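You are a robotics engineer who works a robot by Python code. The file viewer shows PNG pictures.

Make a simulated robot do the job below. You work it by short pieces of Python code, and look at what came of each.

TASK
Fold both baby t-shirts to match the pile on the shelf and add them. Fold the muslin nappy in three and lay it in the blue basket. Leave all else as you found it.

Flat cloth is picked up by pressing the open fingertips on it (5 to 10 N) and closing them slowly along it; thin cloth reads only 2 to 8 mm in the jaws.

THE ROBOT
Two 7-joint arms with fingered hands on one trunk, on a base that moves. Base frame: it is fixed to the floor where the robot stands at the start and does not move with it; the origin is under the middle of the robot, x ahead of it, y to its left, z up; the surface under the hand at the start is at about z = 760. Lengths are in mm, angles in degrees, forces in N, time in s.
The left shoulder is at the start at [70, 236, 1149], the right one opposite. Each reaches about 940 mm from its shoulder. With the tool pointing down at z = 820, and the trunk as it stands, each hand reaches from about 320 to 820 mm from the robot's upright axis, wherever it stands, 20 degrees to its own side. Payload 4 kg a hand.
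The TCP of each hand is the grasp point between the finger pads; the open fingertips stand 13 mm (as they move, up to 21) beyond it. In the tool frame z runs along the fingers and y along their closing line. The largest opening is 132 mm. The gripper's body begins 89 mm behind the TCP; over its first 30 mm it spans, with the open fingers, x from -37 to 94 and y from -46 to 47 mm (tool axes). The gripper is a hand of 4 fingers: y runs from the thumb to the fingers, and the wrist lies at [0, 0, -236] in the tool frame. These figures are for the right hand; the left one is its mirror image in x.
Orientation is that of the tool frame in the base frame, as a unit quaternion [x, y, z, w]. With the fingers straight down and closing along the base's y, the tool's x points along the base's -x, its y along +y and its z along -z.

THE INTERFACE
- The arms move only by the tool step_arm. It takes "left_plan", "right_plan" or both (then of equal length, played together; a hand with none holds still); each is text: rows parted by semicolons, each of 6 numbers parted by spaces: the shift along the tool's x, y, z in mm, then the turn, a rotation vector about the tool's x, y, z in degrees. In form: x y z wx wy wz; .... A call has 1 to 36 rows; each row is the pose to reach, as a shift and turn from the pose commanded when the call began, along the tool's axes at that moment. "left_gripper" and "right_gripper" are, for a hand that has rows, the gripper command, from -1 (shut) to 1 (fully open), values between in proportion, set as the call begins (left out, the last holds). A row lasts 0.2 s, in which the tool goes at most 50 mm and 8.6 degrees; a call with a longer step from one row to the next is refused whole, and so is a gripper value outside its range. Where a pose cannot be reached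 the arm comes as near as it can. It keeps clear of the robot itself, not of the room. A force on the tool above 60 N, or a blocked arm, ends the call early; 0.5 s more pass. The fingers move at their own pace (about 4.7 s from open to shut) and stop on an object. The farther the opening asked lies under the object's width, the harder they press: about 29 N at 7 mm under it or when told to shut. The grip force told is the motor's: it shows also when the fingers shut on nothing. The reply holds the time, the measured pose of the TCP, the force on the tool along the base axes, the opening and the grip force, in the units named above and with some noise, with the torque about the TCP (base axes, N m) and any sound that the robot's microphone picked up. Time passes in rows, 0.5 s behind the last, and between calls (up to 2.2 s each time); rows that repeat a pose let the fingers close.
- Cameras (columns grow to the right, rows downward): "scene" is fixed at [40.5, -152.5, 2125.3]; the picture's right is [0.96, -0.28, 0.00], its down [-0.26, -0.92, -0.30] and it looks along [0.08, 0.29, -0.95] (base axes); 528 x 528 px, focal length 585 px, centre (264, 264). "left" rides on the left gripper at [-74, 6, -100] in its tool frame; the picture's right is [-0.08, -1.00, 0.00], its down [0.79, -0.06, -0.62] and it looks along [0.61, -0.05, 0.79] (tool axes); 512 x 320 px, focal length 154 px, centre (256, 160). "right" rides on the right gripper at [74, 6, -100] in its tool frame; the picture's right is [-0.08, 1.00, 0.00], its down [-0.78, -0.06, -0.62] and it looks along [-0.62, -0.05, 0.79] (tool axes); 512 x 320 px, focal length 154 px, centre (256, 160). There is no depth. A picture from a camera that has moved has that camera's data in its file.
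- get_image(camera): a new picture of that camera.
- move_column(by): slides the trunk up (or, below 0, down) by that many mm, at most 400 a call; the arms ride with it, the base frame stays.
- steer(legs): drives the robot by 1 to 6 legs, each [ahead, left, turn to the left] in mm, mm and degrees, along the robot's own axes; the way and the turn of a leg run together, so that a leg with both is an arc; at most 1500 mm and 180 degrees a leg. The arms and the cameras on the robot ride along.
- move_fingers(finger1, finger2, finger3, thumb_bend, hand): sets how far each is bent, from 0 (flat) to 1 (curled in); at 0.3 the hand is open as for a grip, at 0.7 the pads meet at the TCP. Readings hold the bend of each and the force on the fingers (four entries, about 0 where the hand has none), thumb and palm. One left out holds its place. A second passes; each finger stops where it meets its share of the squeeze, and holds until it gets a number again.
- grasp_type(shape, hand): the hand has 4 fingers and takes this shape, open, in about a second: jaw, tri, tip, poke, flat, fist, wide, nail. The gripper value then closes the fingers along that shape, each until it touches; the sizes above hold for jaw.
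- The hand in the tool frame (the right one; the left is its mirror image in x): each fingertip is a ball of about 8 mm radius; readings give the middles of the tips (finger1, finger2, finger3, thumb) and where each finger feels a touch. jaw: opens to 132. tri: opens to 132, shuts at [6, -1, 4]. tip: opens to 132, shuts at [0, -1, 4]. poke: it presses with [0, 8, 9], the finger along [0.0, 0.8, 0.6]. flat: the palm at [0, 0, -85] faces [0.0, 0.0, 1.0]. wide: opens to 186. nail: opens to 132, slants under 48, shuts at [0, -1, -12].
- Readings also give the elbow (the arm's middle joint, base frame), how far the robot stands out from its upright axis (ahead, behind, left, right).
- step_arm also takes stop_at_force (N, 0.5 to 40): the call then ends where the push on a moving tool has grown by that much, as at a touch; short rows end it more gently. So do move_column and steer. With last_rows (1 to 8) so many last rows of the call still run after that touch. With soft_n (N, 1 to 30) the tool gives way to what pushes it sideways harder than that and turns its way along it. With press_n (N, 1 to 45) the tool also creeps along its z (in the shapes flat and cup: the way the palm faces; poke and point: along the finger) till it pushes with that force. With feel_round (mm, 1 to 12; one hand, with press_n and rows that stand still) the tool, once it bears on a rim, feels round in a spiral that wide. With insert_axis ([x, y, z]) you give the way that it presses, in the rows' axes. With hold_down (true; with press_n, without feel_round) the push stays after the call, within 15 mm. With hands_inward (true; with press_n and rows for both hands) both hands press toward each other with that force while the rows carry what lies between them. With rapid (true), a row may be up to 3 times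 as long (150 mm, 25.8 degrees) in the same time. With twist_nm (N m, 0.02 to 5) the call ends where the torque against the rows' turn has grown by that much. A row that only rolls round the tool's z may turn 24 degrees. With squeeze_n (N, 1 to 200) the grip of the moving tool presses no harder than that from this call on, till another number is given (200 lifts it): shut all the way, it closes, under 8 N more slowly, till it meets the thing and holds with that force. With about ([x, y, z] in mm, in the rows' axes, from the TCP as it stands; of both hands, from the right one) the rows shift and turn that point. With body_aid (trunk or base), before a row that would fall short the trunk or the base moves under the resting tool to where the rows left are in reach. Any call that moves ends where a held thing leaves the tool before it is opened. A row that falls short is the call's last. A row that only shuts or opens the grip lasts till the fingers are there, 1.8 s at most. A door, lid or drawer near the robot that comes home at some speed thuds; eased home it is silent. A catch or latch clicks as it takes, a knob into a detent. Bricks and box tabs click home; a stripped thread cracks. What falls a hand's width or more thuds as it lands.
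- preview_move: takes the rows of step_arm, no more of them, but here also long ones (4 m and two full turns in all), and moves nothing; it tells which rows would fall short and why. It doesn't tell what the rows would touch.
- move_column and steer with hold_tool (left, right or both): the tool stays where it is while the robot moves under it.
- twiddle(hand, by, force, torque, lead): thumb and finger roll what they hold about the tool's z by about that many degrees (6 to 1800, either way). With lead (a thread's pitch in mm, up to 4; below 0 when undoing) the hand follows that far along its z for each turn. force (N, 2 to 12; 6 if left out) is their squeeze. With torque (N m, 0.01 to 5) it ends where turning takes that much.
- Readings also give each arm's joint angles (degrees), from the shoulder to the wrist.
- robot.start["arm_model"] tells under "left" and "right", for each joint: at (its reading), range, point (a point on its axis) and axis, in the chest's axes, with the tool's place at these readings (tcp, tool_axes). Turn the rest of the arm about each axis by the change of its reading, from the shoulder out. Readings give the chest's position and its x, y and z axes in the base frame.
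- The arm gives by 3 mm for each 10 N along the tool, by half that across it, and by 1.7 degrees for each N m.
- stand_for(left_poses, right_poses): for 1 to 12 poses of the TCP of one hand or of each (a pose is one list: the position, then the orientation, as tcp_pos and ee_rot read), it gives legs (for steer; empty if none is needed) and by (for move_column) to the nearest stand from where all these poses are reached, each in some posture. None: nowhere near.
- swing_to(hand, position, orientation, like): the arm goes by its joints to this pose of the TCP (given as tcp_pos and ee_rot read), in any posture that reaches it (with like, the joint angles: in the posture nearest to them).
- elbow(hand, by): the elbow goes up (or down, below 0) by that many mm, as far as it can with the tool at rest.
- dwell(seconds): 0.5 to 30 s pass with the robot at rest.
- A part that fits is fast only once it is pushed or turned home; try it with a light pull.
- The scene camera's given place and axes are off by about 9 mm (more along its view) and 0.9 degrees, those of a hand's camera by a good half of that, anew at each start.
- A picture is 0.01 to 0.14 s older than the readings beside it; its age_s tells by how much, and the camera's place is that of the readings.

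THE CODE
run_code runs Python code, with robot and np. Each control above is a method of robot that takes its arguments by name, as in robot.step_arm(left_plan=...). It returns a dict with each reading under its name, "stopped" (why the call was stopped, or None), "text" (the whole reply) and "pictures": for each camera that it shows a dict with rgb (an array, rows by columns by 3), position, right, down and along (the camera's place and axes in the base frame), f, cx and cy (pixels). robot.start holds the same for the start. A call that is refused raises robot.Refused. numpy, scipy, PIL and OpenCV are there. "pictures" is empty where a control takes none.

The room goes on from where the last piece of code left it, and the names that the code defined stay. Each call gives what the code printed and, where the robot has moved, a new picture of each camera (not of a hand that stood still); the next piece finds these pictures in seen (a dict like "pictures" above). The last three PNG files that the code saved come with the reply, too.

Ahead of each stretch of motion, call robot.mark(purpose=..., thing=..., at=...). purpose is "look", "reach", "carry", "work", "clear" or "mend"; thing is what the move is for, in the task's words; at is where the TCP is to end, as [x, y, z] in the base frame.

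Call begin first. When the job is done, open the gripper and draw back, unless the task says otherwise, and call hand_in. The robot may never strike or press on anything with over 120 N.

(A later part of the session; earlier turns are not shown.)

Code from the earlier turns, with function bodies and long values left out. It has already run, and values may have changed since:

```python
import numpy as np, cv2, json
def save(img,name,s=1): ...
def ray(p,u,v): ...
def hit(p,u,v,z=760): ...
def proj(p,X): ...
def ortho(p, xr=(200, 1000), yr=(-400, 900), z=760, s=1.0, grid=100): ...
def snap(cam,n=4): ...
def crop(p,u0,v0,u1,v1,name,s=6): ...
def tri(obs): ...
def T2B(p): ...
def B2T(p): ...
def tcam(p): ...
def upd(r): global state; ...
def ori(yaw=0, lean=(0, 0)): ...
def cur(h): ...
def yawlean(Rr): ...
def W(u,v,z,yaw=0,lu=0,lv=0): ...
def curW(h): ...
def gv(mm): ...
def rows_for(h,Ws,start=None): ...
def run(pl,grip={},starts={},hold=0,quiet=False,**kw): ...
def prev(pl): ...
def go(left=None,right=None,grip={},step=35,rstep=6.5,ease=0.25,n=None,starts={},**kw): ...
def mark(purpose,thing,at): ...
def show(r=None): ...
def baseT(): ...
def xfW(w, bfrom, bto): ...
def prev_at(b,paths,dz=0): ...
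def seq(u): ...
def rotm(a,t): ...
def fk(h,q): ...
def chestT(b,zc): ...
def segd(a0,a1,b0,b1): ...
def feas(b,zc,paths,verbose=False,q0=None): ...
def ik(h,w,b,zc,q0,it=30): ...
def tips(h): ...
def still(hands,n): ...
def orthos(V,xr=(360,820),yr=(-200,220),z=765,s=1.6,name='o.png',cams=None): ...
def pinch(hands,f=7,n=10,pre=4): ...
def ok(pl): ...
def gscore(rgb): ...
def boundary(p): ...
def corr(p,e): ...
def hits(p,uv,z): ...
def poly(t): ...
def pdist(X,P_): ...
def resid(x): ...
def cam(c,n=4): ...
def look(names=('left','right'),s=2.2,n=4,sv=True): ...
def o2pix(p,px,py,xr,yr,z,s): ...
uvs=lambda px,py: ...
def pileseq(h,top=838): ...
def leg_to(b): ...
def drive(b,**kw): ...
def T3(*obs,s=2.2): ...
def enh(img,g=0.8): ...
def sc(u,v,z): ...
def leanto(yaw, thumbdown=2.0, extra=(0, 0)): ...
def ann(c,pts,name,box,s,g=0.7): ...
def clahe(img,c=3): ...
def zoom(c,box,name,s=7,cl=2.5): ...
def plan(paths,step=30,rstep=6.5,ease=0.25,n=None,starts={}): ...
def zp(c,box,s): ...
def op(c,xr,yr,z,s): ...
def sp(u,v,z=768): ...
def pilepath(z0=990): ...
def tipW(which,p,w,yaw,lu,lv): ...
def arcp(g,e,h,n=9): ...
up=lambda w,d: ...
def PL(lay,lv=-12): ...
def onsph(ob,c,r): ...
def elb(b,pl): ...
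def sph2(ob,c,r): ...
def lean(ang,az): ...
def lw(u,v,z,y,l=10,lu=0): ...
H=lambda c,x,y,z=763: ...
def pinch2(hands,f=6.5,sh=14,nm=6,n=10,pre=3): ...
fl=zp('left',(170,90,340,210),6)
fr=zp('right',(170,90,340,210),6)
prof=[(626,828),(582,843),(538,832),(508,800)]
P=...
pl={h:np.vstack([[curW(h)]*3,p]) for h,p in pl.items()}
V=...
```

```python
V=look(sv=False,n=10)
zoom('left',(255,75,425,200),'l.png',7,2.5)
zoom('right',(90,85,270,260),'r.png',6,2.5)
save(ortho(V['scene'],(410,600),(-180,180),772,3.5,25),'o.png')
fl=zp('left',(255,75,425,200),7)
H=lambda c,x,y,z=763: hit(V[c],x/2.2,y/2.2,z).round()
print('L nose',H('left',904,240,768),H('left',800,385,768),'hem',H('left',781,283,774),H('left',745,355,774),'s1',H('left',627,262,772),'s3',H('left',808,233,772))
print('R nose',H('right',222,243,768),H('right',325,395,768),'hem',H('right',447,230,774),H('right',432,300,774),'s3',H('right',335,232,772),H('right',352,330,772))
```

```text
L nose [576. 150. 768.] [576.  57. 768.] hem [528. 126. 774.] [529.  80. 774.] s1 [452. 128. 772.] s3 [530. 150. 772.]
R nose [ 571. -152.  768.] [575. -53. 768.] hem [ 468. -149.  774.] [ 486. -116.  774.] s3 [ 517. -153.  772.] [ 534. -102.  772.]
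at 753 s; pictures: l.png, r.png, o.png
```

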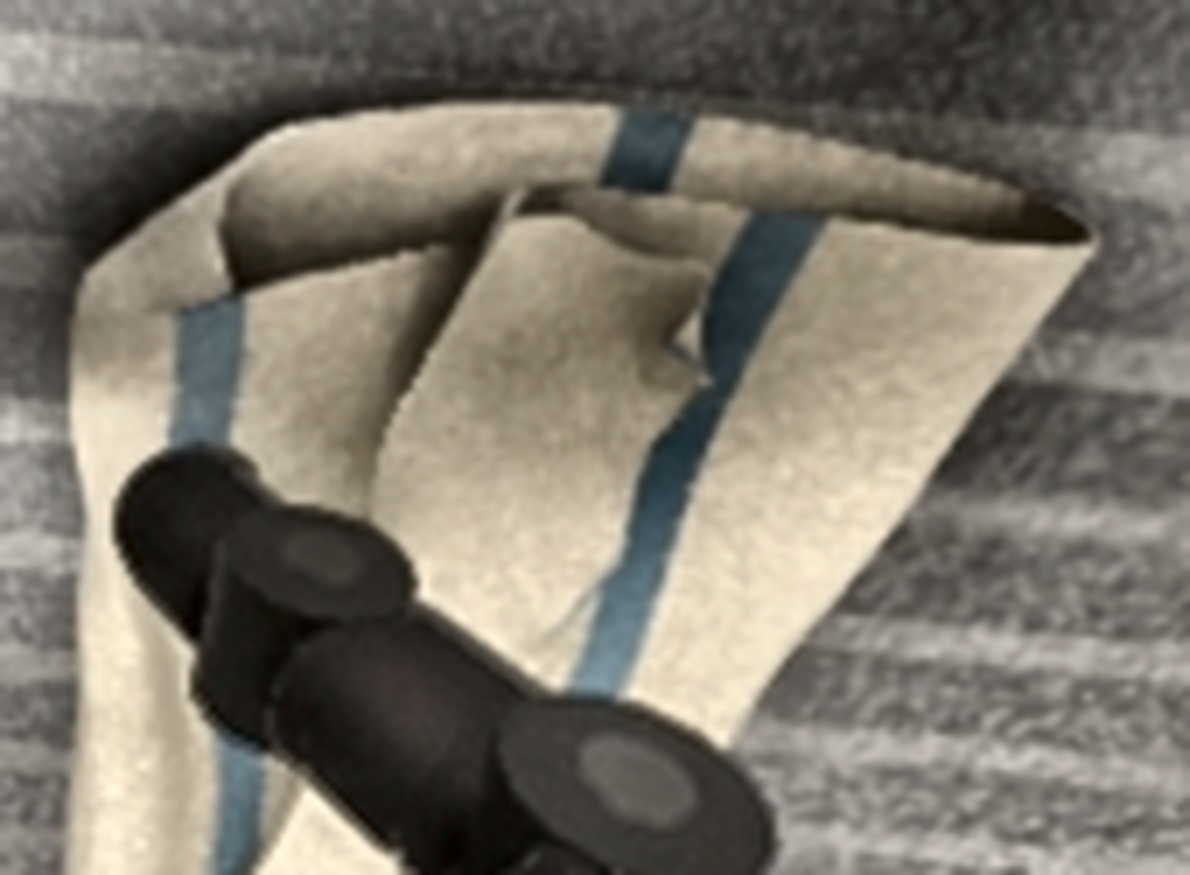

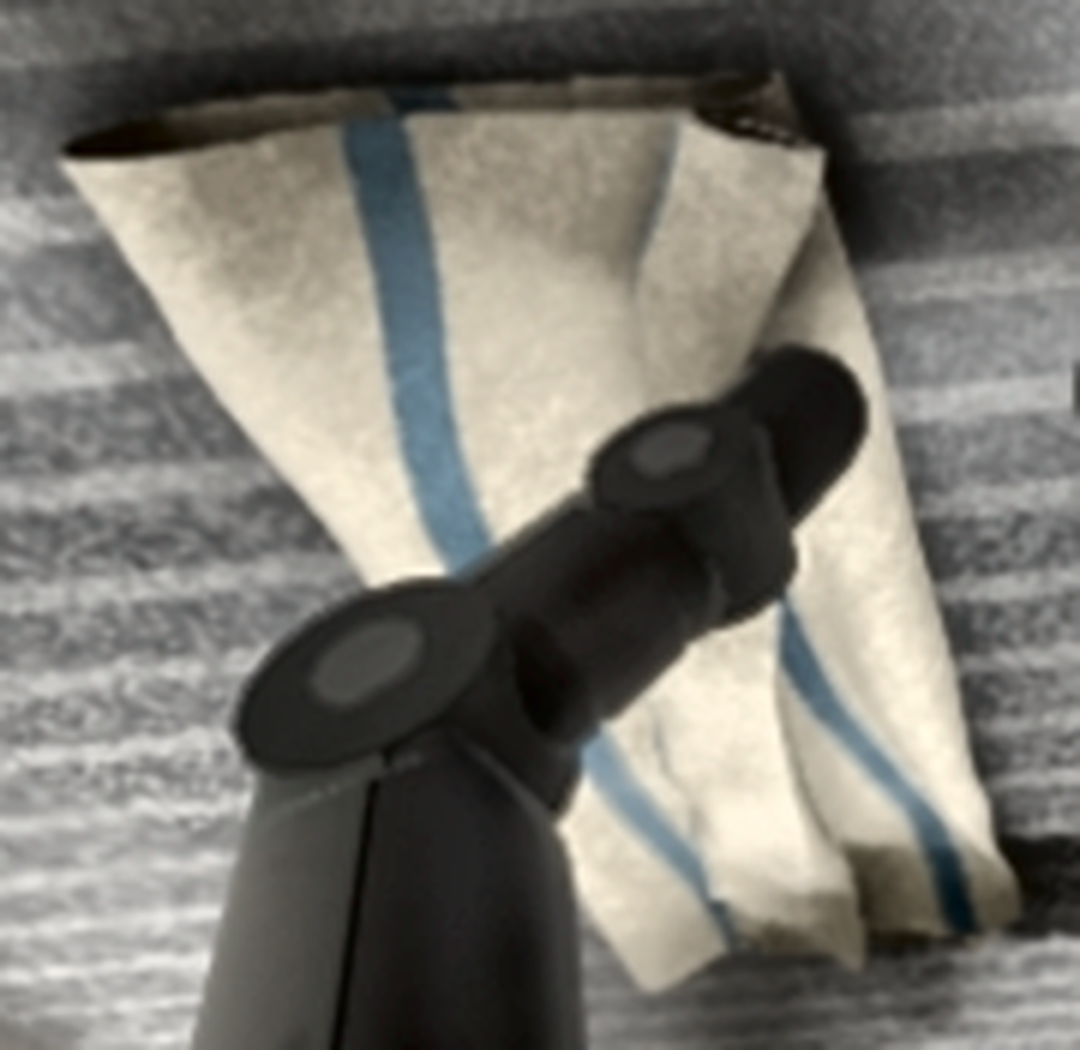

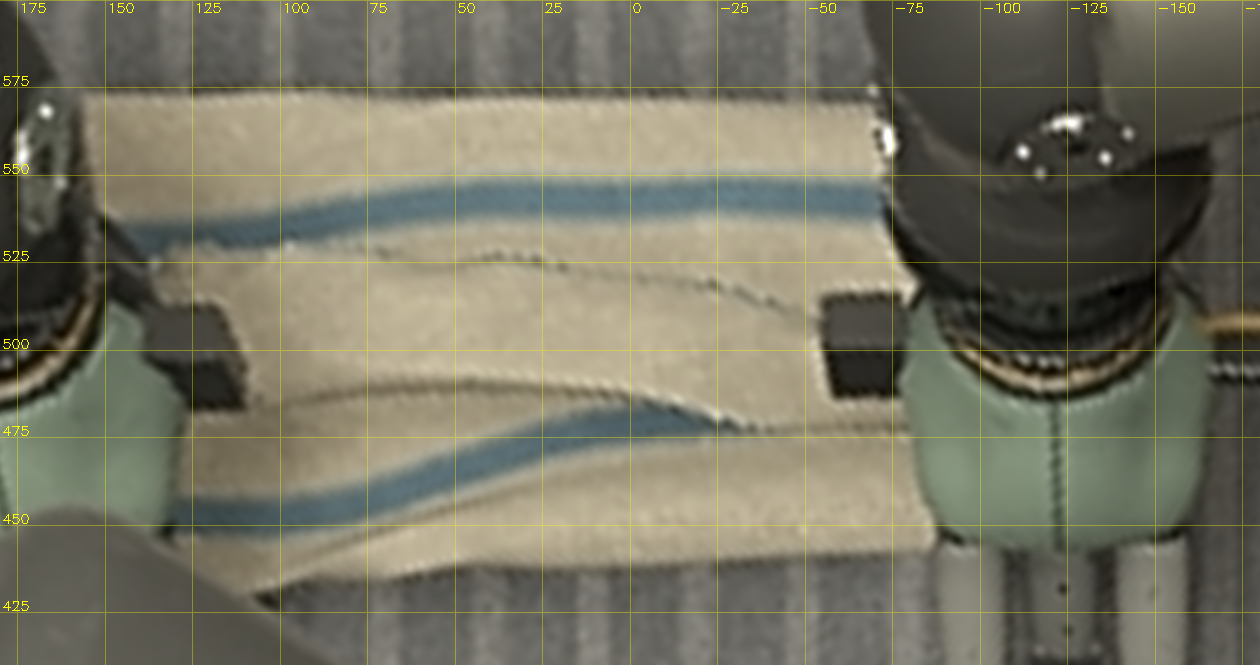

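```python
gL=W(555,95,782.5,90,4.5,0); gR=W(553,-100,780,90,4.5,0)
pl=plan({'left':[W(500,108,835,90,4,0),W(551,96,812,90,4.5,0),gL],'right':[W(500,-112,835,90,4,0),W(549,-101,810,90,4.5,0),gR]},step=22)
if ok(pl):
    mark('reach','muslin nappy',gR)
    run(pl,grip={'left':44,'right':44})
    V=look(sv=False); print(tips('left'),tips('right'))
    zoom('left',(130,80,350,220),'l.png',5,2); zoom('right',(160,80,380,220),'r.png',5,2)
```

```text
t 755.3 stopped None base [84.6, 13.8, 12.5]
  left [554.5  94.2 782.5  89.9   4.3  -0.1] F [-0.3 -0.3  0.5] w 43.5 gf 0.2 elb [ 482.  331. 1227.] j [ 106.   20. -122.  107.  -62.   12.   -6.]
  right [ 553.4 -100.1  780.2   89.8    4.6   -0. ] F [ 0.7 -0.4  0.3] w 44.0 gf 0.0 elb [ 483. -341. 1219.] j [ 105.   22. -120.  107.  -64.   11.   -7.]
["left joints allow a turn about the tool's z of: [170.0, -180.0]", "right joints allow a turn about the tool's z of: [180.0, -170.0]"]
[[453.9 116.6 802.1]
 [523.7  94.2 780.1]
 [453.8  72.1 802.4]
 [585.9  94.7 775.7]] [[ 451.5 -123.1  801.1]
 [ 523.7  -99.7  777.3]
 [ 452.7  -77.2  800.2]
 [ 584.5 -100.   773.7]]
at 755 s; pictures: scene, right, left, l.png, r.png
```

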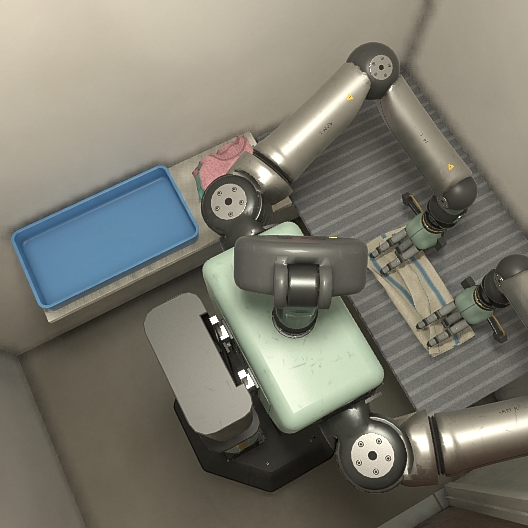

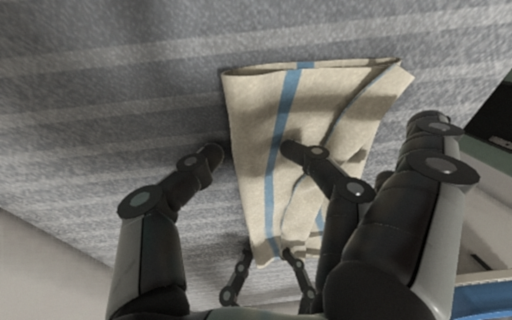

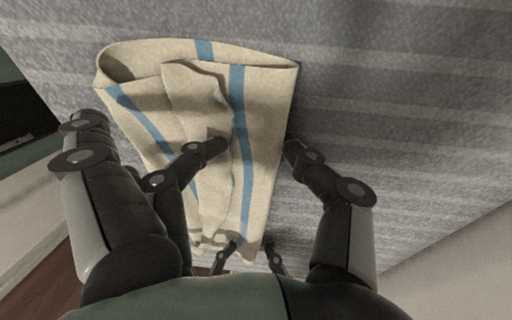

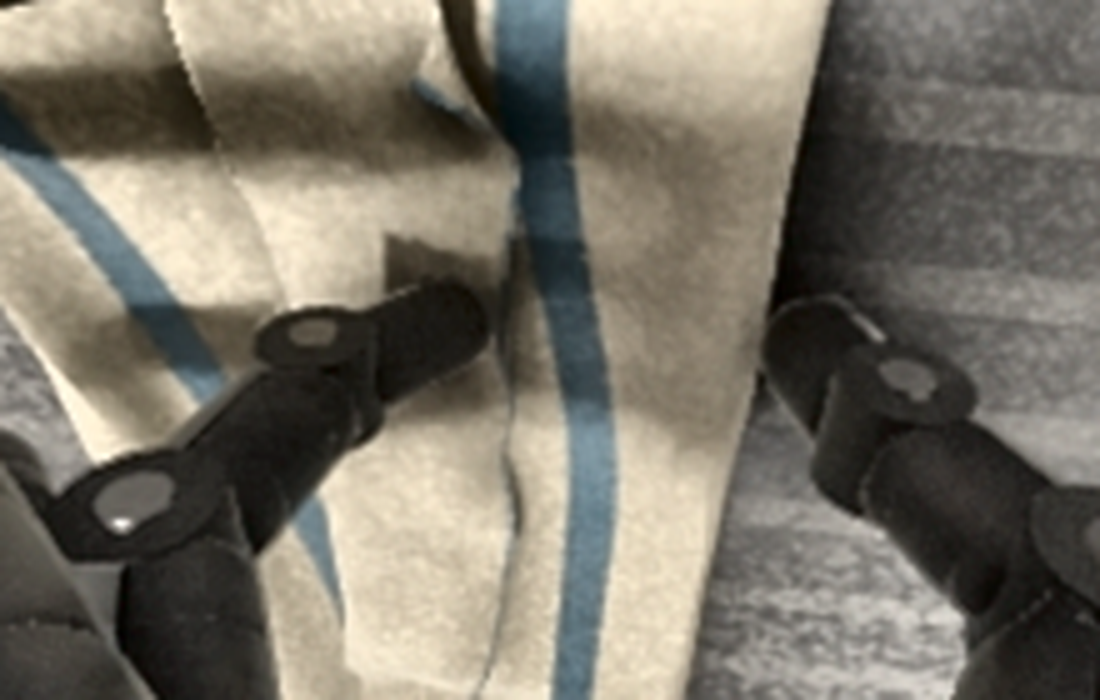

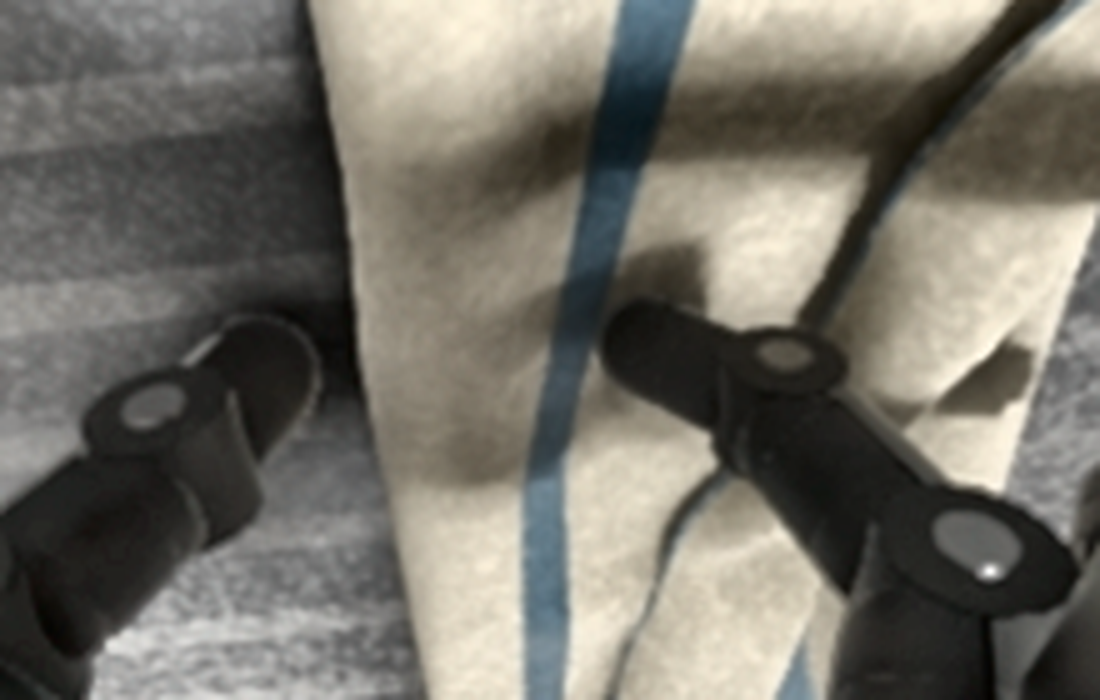

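```python
mark('work','muslin nappy',W(525,-100,775))
run(plan({'left':[W(558,94.5,780.5,90,4.3,0)],'right':[W(549,-100,778,90,4.3,0)]},n=1),quiet=True)
pinch2(['left','right'],f=6.5,sh=24,nm=8,n=12)
V=look(sv=False); print(tips('left'),tips('right'))
zoom('left',(130,40,350,220),'l.png',5,2); zoom('right',(160,40,380,220),'r.png',5,2)
```

```text
touch [('left', array([558.5,  94.9, 776.7]), 7.0), ('right', array([ 548.9, -100.2,  775.9]), 6.2)]
t 759.9 stopped None base [84.6, 13.7, 12.5]
  left [534.6  93.3 777.   90.    4.5   0.3] F [ 0.2 -1.5  6.6] w 0.0 gf 29.2 elb [ 481.  337. 1222.] j [ 106.   22. -121.  110.  -62.   10.   -4.]
  right [526.1 -99.5 775.7  90.2   4.   -0.2] F [3.2 0.6 5.6] w 0.3 gf 28.6 elb [ 481. -348. 1215.] j [ 104.   23. -119.  112.  -63.    8.   -3.]
["left joints allow a turn about the tool's z of: [170.0, -180.0]", "right joints allow a turn about the tool's z of: [180.0, -180.0]"]
[[444.  116.2 788.5]
 [531.   93.2 771.4]
 [443.1  70.6 787.7]
 [547.4  93.5 771.1]] [[ 427.5 -122.9  792.7]
 [ 520.4 -100.   771.3]
 [ 427.7  -76.7  793.1]
 [ 538.6  -99.   771.6]]
at 760 s; pictures: scene, right, left, l.png, r.png
```

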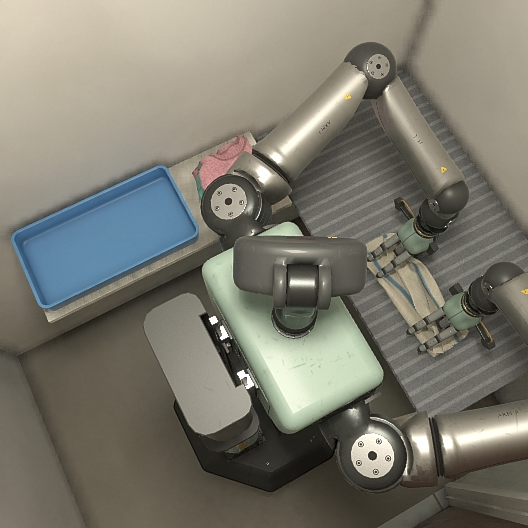

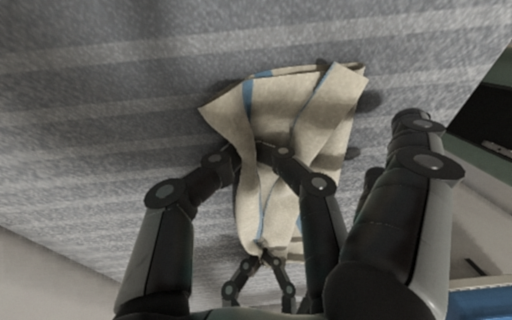

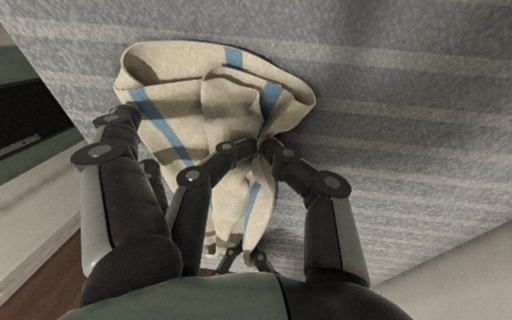

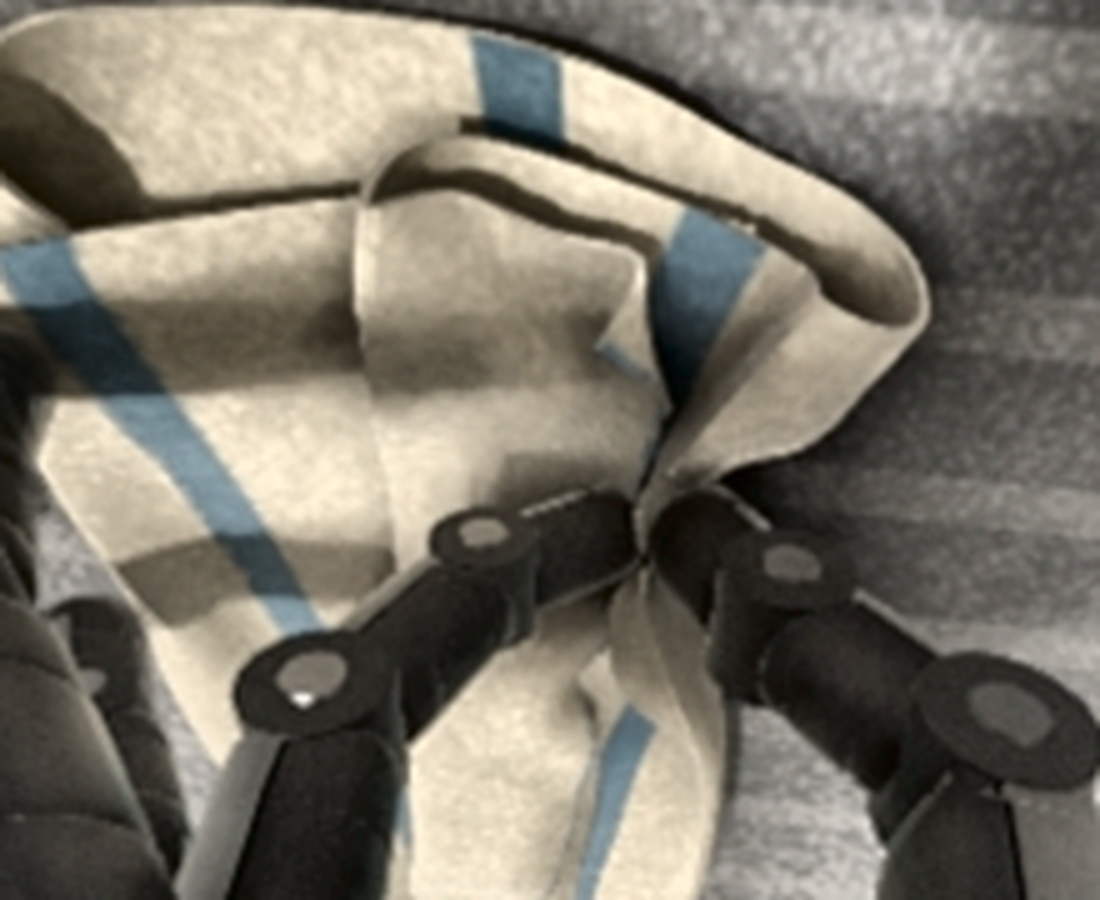

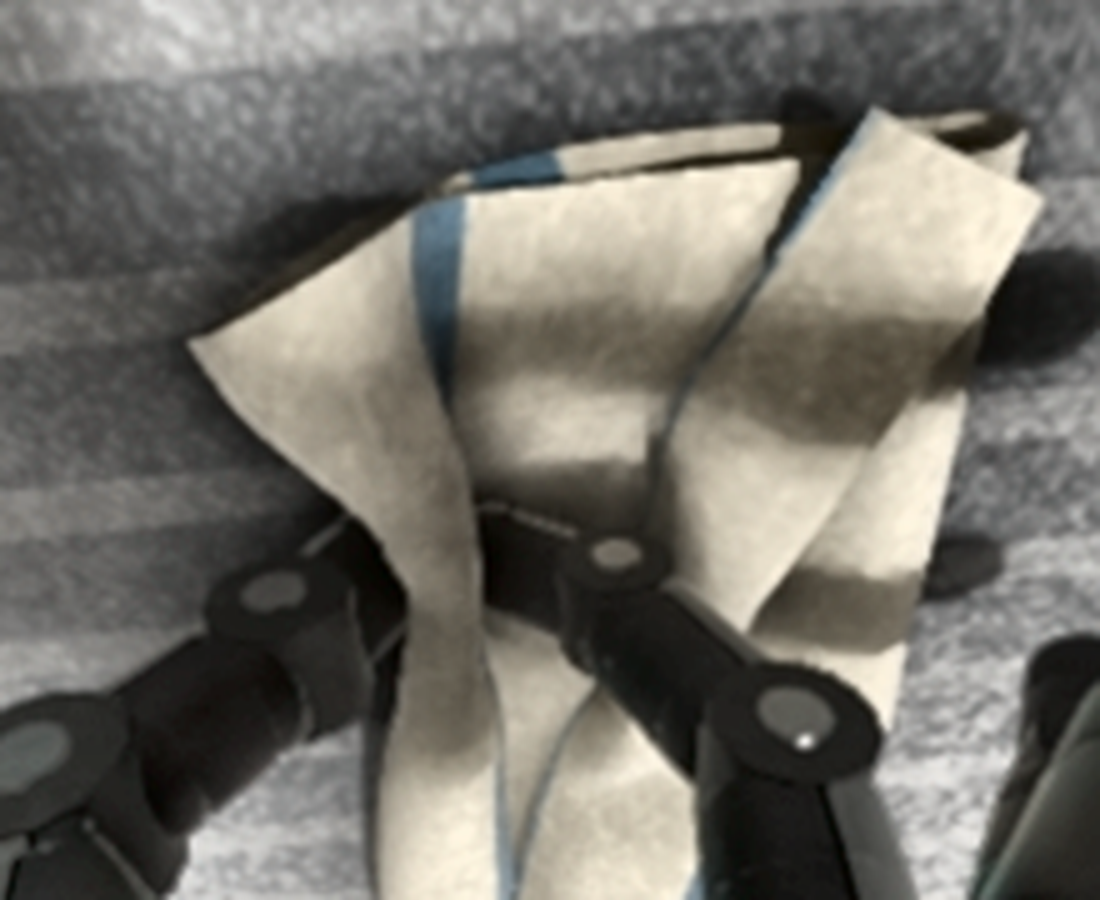

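```python
P={'left':[W(530,93,800,90,4,0),W(512,92,838,90,3,0)],'right':[W(523,-99,799,90,4,0),W(508,-98,838,90,3,0)]}
pl=plan(P,step=14)
mark('carry','muslin nappy',W(480,-98,930))
run(pl)
V=look(['scene'],n=6)
zoom('left',(130,40,350,260),'l.png',4.5,2); zoom('right',(160,40,380,260),'r.png',4.5,2)
```

```text
t 762.0 stopped None base [84.6, 13.7, 12.5]
  left [511.3  93.6 836.   90.    3.3  -0.1] F [-0.3 -0.3  0.1] w 0.0 gf 29.2 elb [ 466.  351. 1258.] j [ 112.   24. -116.  119.  -66.   13.    2.]
  right [506.7 -98.6 836.   89.8   3.5   0.4] F [ 0.8 -0.3 -0.1] w 0.6 gf 28.7 elb [ 468. -359. 1251.] j [ 111.   25. -114.  120.  -68.   12.    2.]
["left joints allow a turn about the tool's z of: [180.0, -170.0]", "right joints allow a turn about the tool's z of: [170.0, -180.0]"]
at 762 s; pictures: scene, right, left, scene.png, l.png, r.png
```

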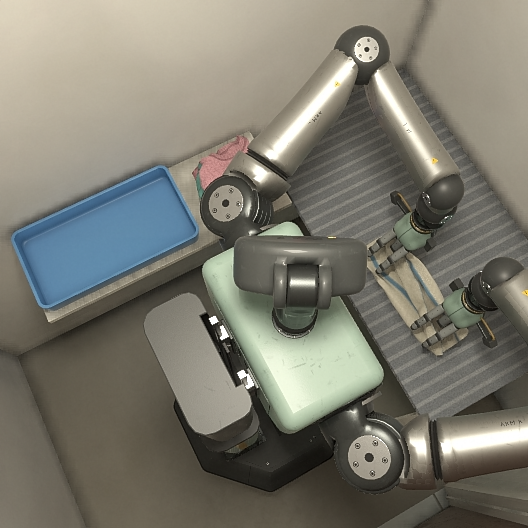

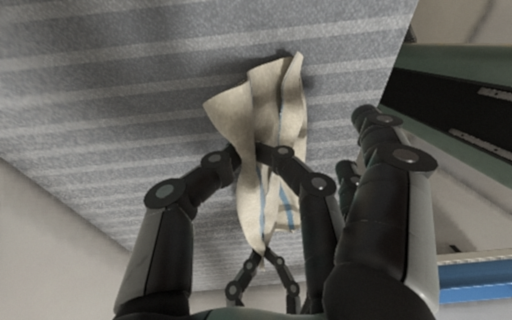

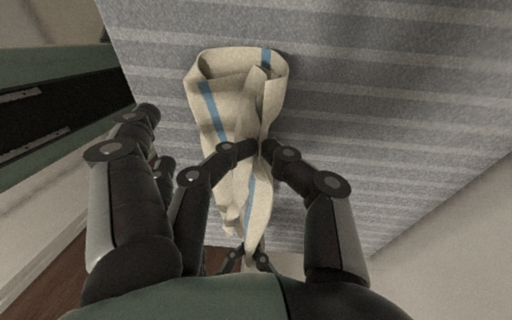

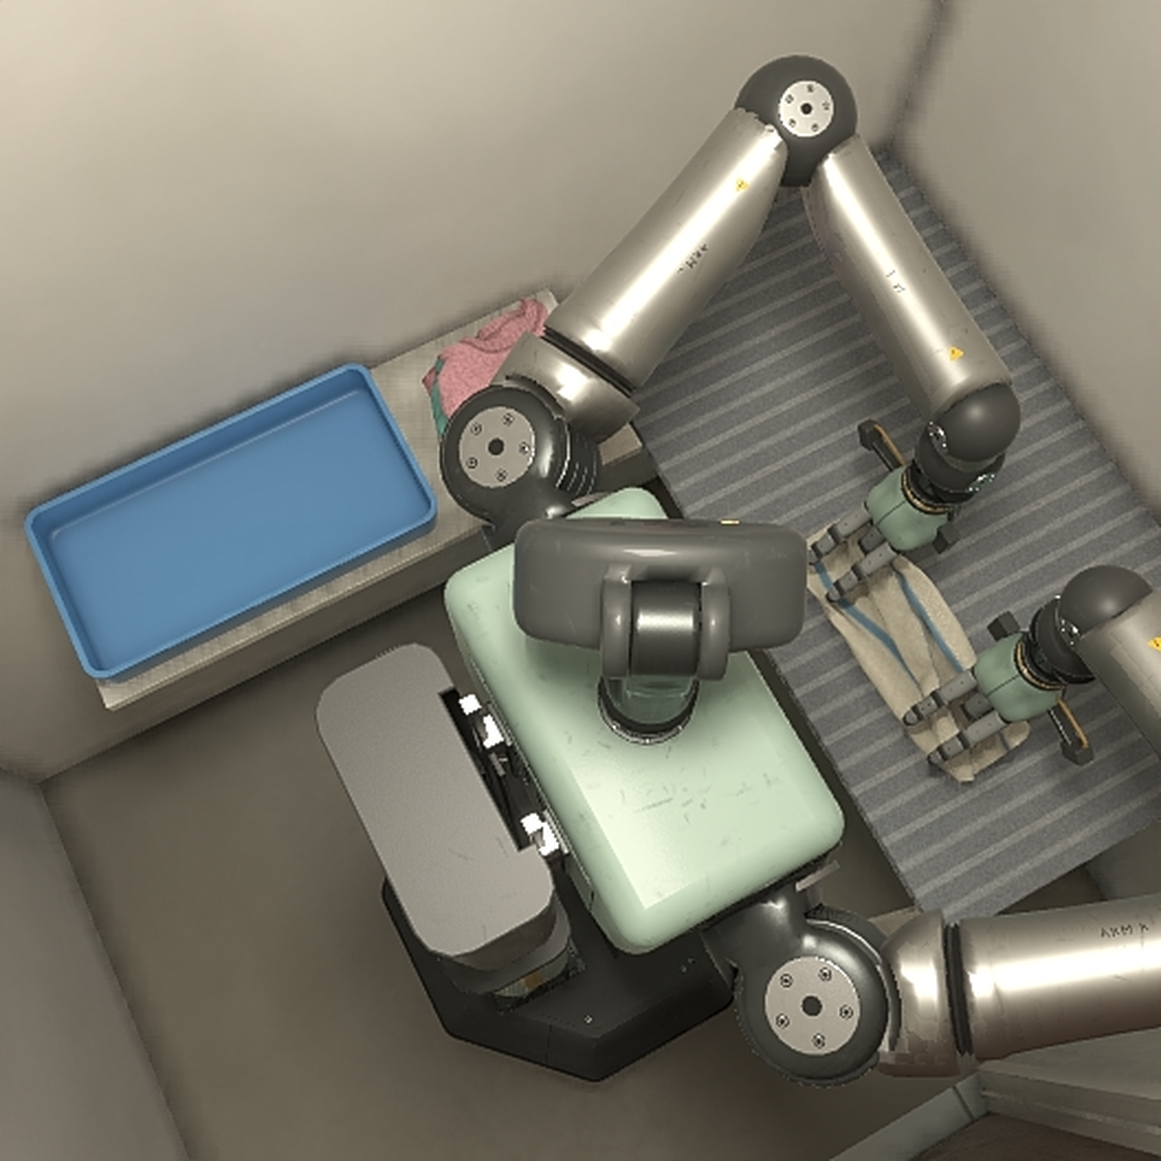

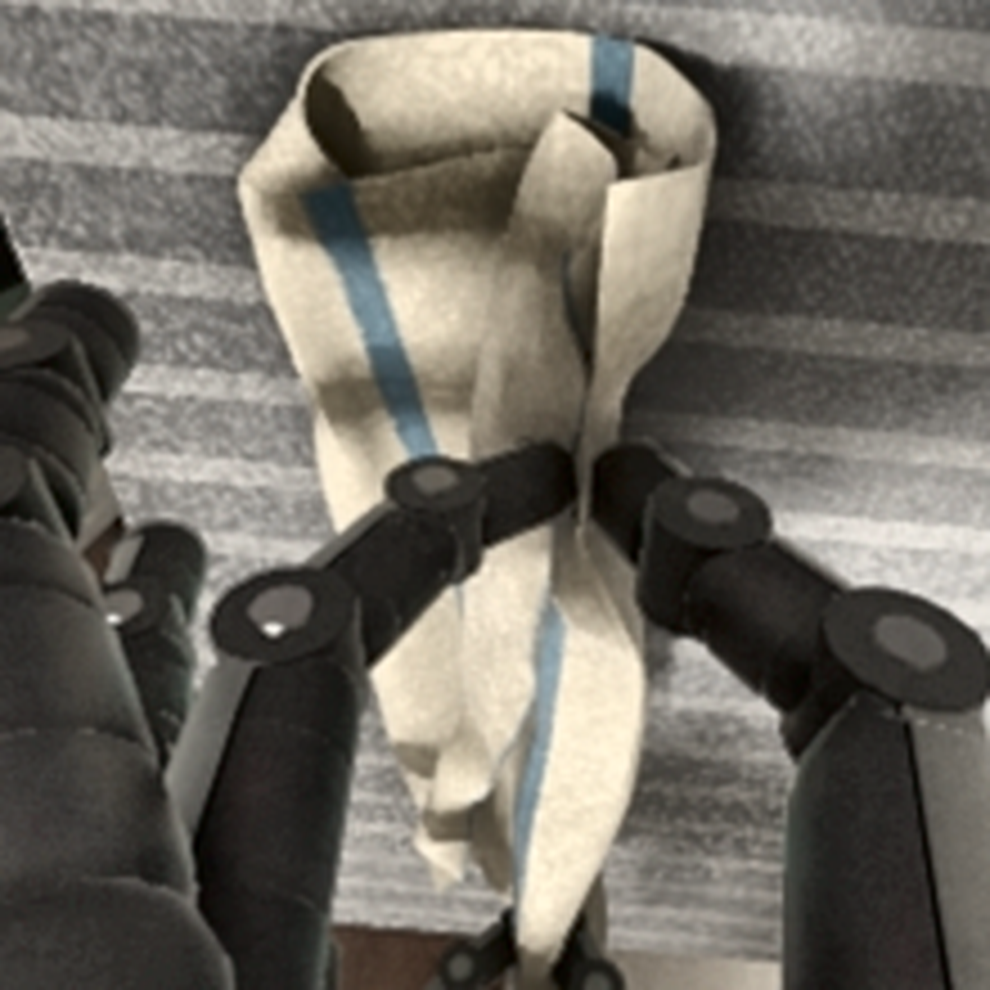

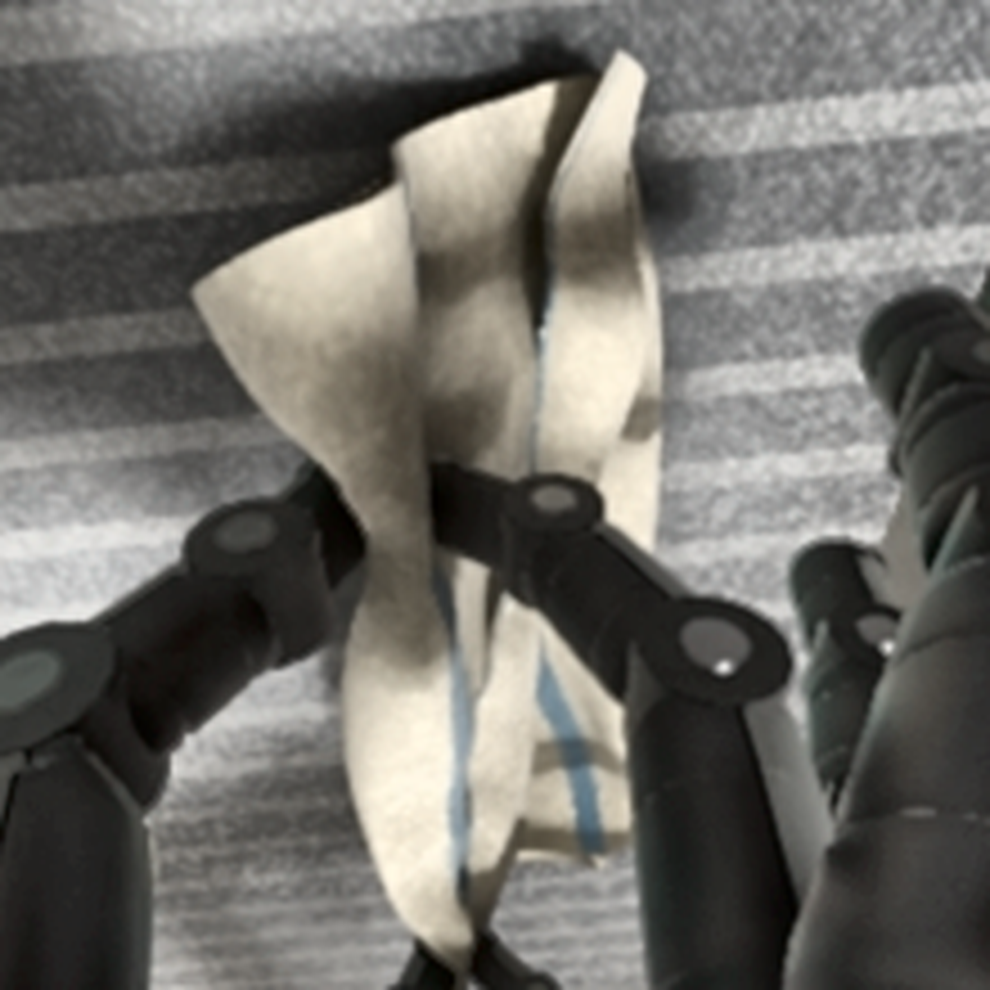

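```python
P={'left':[W(515,95,860,90,2,0)],'right':[W(510,-100,868,90,2,0)]}
pl=plan(P,step=12)
mark('mend','muslin nappy',pl['right'][-1])
run(pl)
V=look(sv=False,n=6)
zoom('left',(130,40,350,260),'l.png',4.5,2); zoom('right',(160,40,380,260),'r.png',4.5,2); zoom('scene',(355,225,485,365),'s.png',7,2)
```

```text
t 763.3 stopped None base [84.6, 13.8, 12.5]
  left [514.7  94.3 860.1  90.    1.8   0.1] F [-0.4 -0.5  0.1] w 0.0 gf 28.6 elb [ 457.  355. 1276.] j [ 115.   25. -115.  120.  -66.   15.    3.]
  right [ 510.  -100.   868.2   89.8    1.9   -0.1] F [ 0.6 -0.1 -0.2] w 0.6 gf 28.6 elb [ 456. -366. 1273.] j [ 115.   27. -113.  122.  -69.   15.    3.]
["left joints allow a turn about the tool's z of: [180.0, -170.0]", "right joints allow a turn about the tool's z of: [170.0, -180.0]"]
at 763 s; pictures: scene, right, left, l.png, r.png, s.png
```

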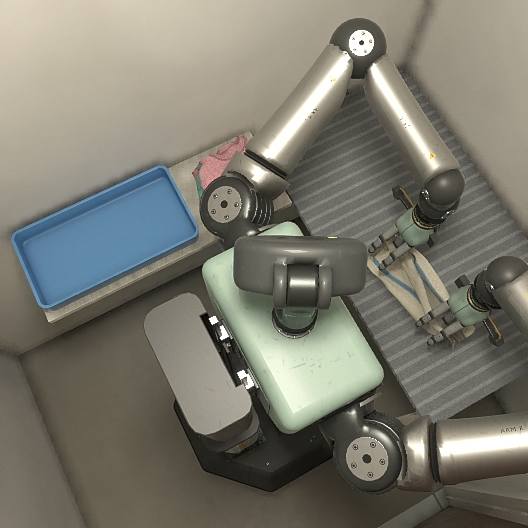

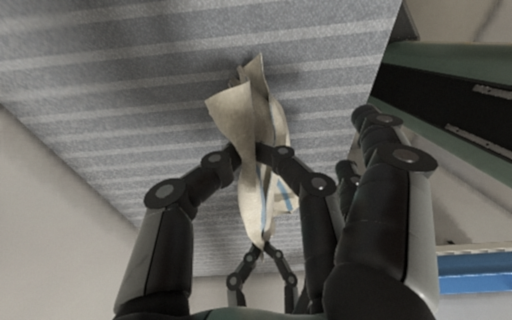

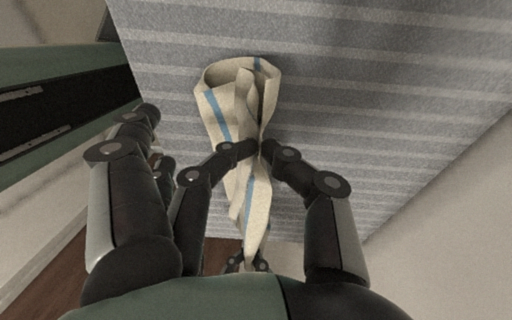

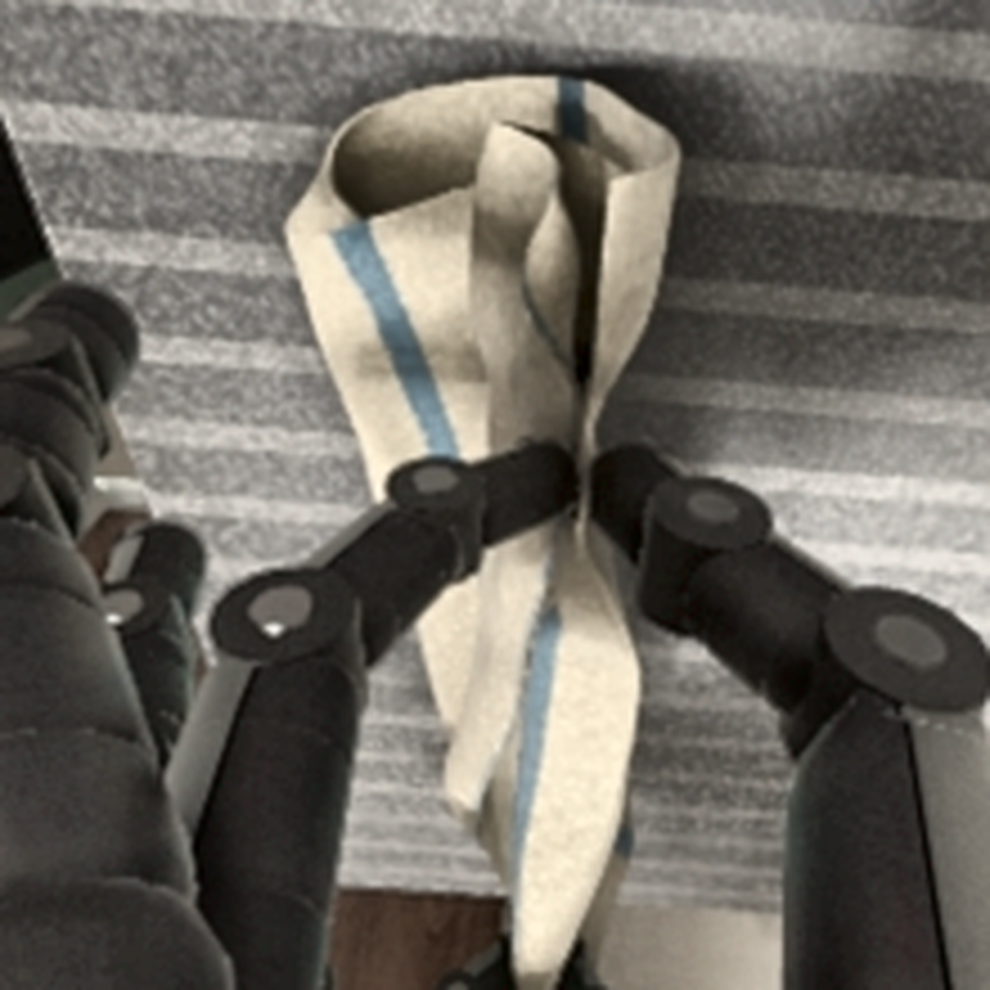

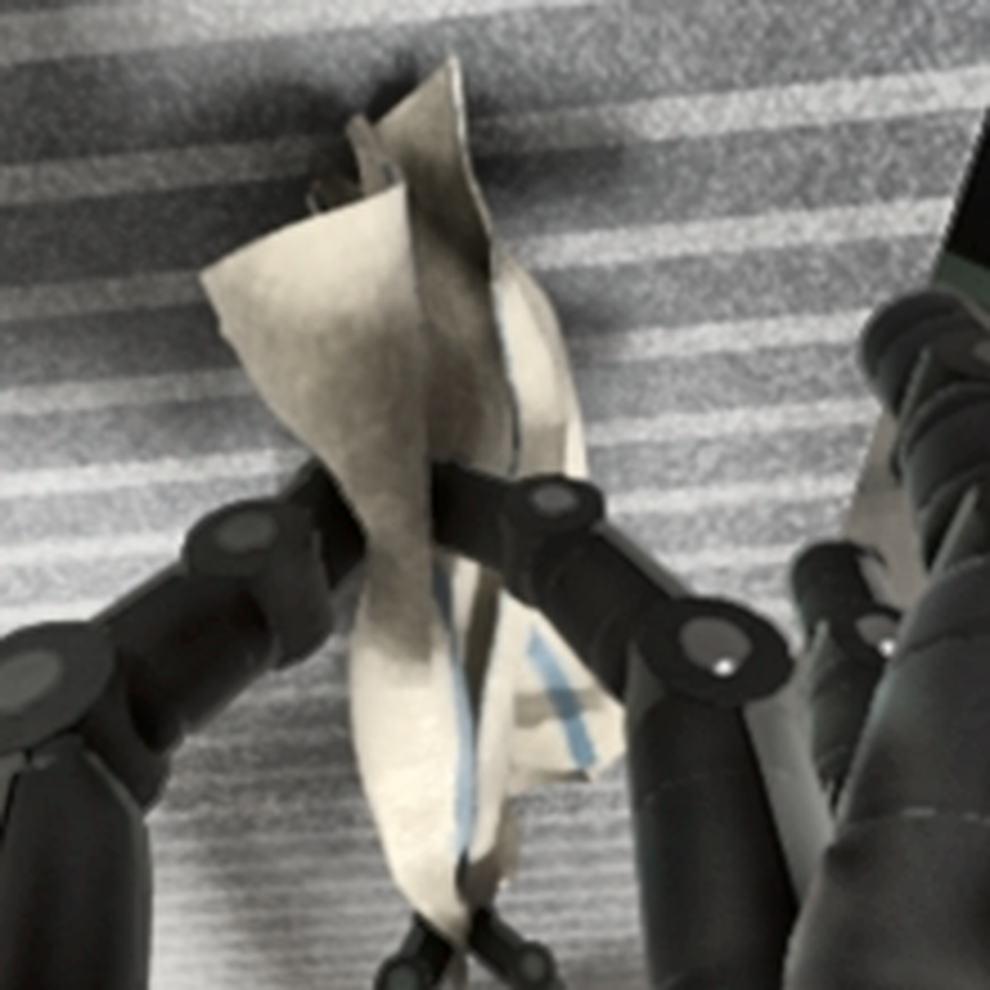

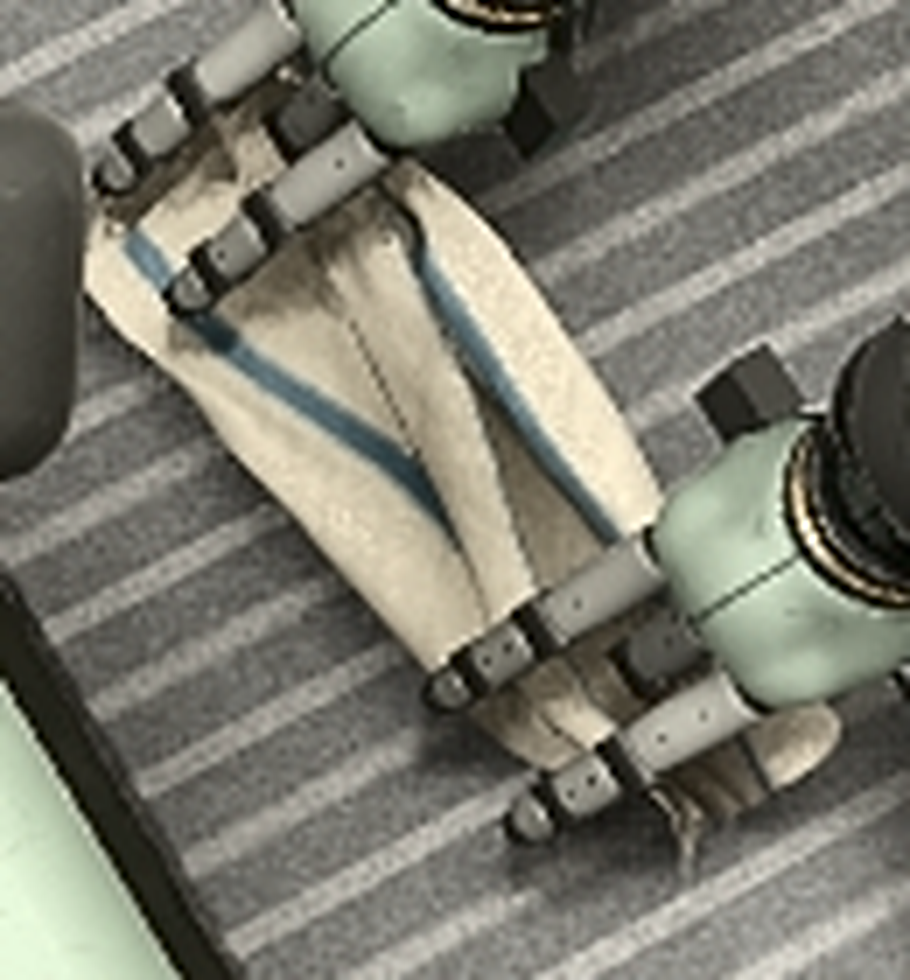

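```python
fl=zp('left',(130,40,350,260),4.5); fr=zp('right',(160,40,380,260),4.5); fs=zp('scene',(355,225,485,365),7)
print('left near',hit(*fl(290,230),772).round(),hit(*fl(335,150),765).round(),hit(*fl(385,490),770).round(),'s2',hit(*fl(570,80),765).round())
print('scene near',[hit(*fs(*p),768).round() for p in [(85,270),(190,400),(300,530),(430,670),(520,760)]])
print('right',hit(*fr(315,195),765).round(),hit(*fr(355,120),775).round(),hit(*fr(583,450),768).round(),tri([fr(453,58),fs(685,870)]),tri([fr(203,275),fs(840,730)]))
```

```text
left near [437. 110. 772.] [449. 128. 765.] [454.  29. 770.] s2 [507. 147. 765.]
scene near [array([436., 117., 768.]), array([443.,  59., 768.]), array([452.,   2., 768.]), array([465., -60., 768.]), array([ 475., -101.,  768.])]
right [ 532. -128.  765.] [ 518. -145.  775.] [459. -45. 768.] (array([ 495.3, -157.1,  789.8]), [0.8, 0.8]) (array([ 531.4, -143.9,  874.2]), [0.3, 0.3])
at 763 s; pictures: none, as the robot has not moved
```

```python
P={'left':[W(556,95,838,90,1,0),W(586,95,808,90,1,0),W(590,95,790,90,2,0)],'right':[W(545,-101,842,90,1,0),W(572,-101,808,90,1,0),W(578,-101,786,90,2,0)]}
pl=plan(P,step=16)
mark('mend','muslin nappy',pl['right'][-1])
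run(pl,quiet=True)
P={'left':[W(615,95,792,90,2,0),W(638,95,800,90,2,0),W(630,95,835,90,1,0)],'right':[W(606,-101,789,90,2,0),W(636,-101,794,90,2,0),W(630,-101,835,90,1,0)]}
pl=plan(P,step=16)
pl={h:np.vstack([[curW(h)]*3,p]) for h,p in pl.items()}
mark('clear','muslin nappy',pl['right'][-1])
run(pl,grip={'left':28,'right':28})
V=look(['left','right'])
save(np.hstack([ortho(V[c],(420,660),(-200,200),770,1.6,50) for c in ('left','scene','right')]),'o.png')
```

```text
t 769.5 stopped None base [84.6, 13.8, 12.5]
  left [630.   94.6 834.6  89.9   1.2   0.1] F [-0.  -0.2 -0.2] w 28.5 gf 0.1 elb [ 479.  316. 1252.] j [ 111.   18. -120.   95.  -65.   19.  -15.]
  right [ 630.5 -100.8  835.3   89.8    1.2    0.1] F [ 0.8 -0.2  0. ] w 28.6 gf 0.1 elb [ 480. -325. 1246.] j [ 110.   19. -118.   95.  -67.   18.  -16.]
["left joints allow a turn about the tool's z of: [170.0, -190.0]", "right joints allow a turn about the tool's z of: [190.0, -170.0]"]
at 769 s; pictures: scene, right, left, left.png, right.png, o.png
```

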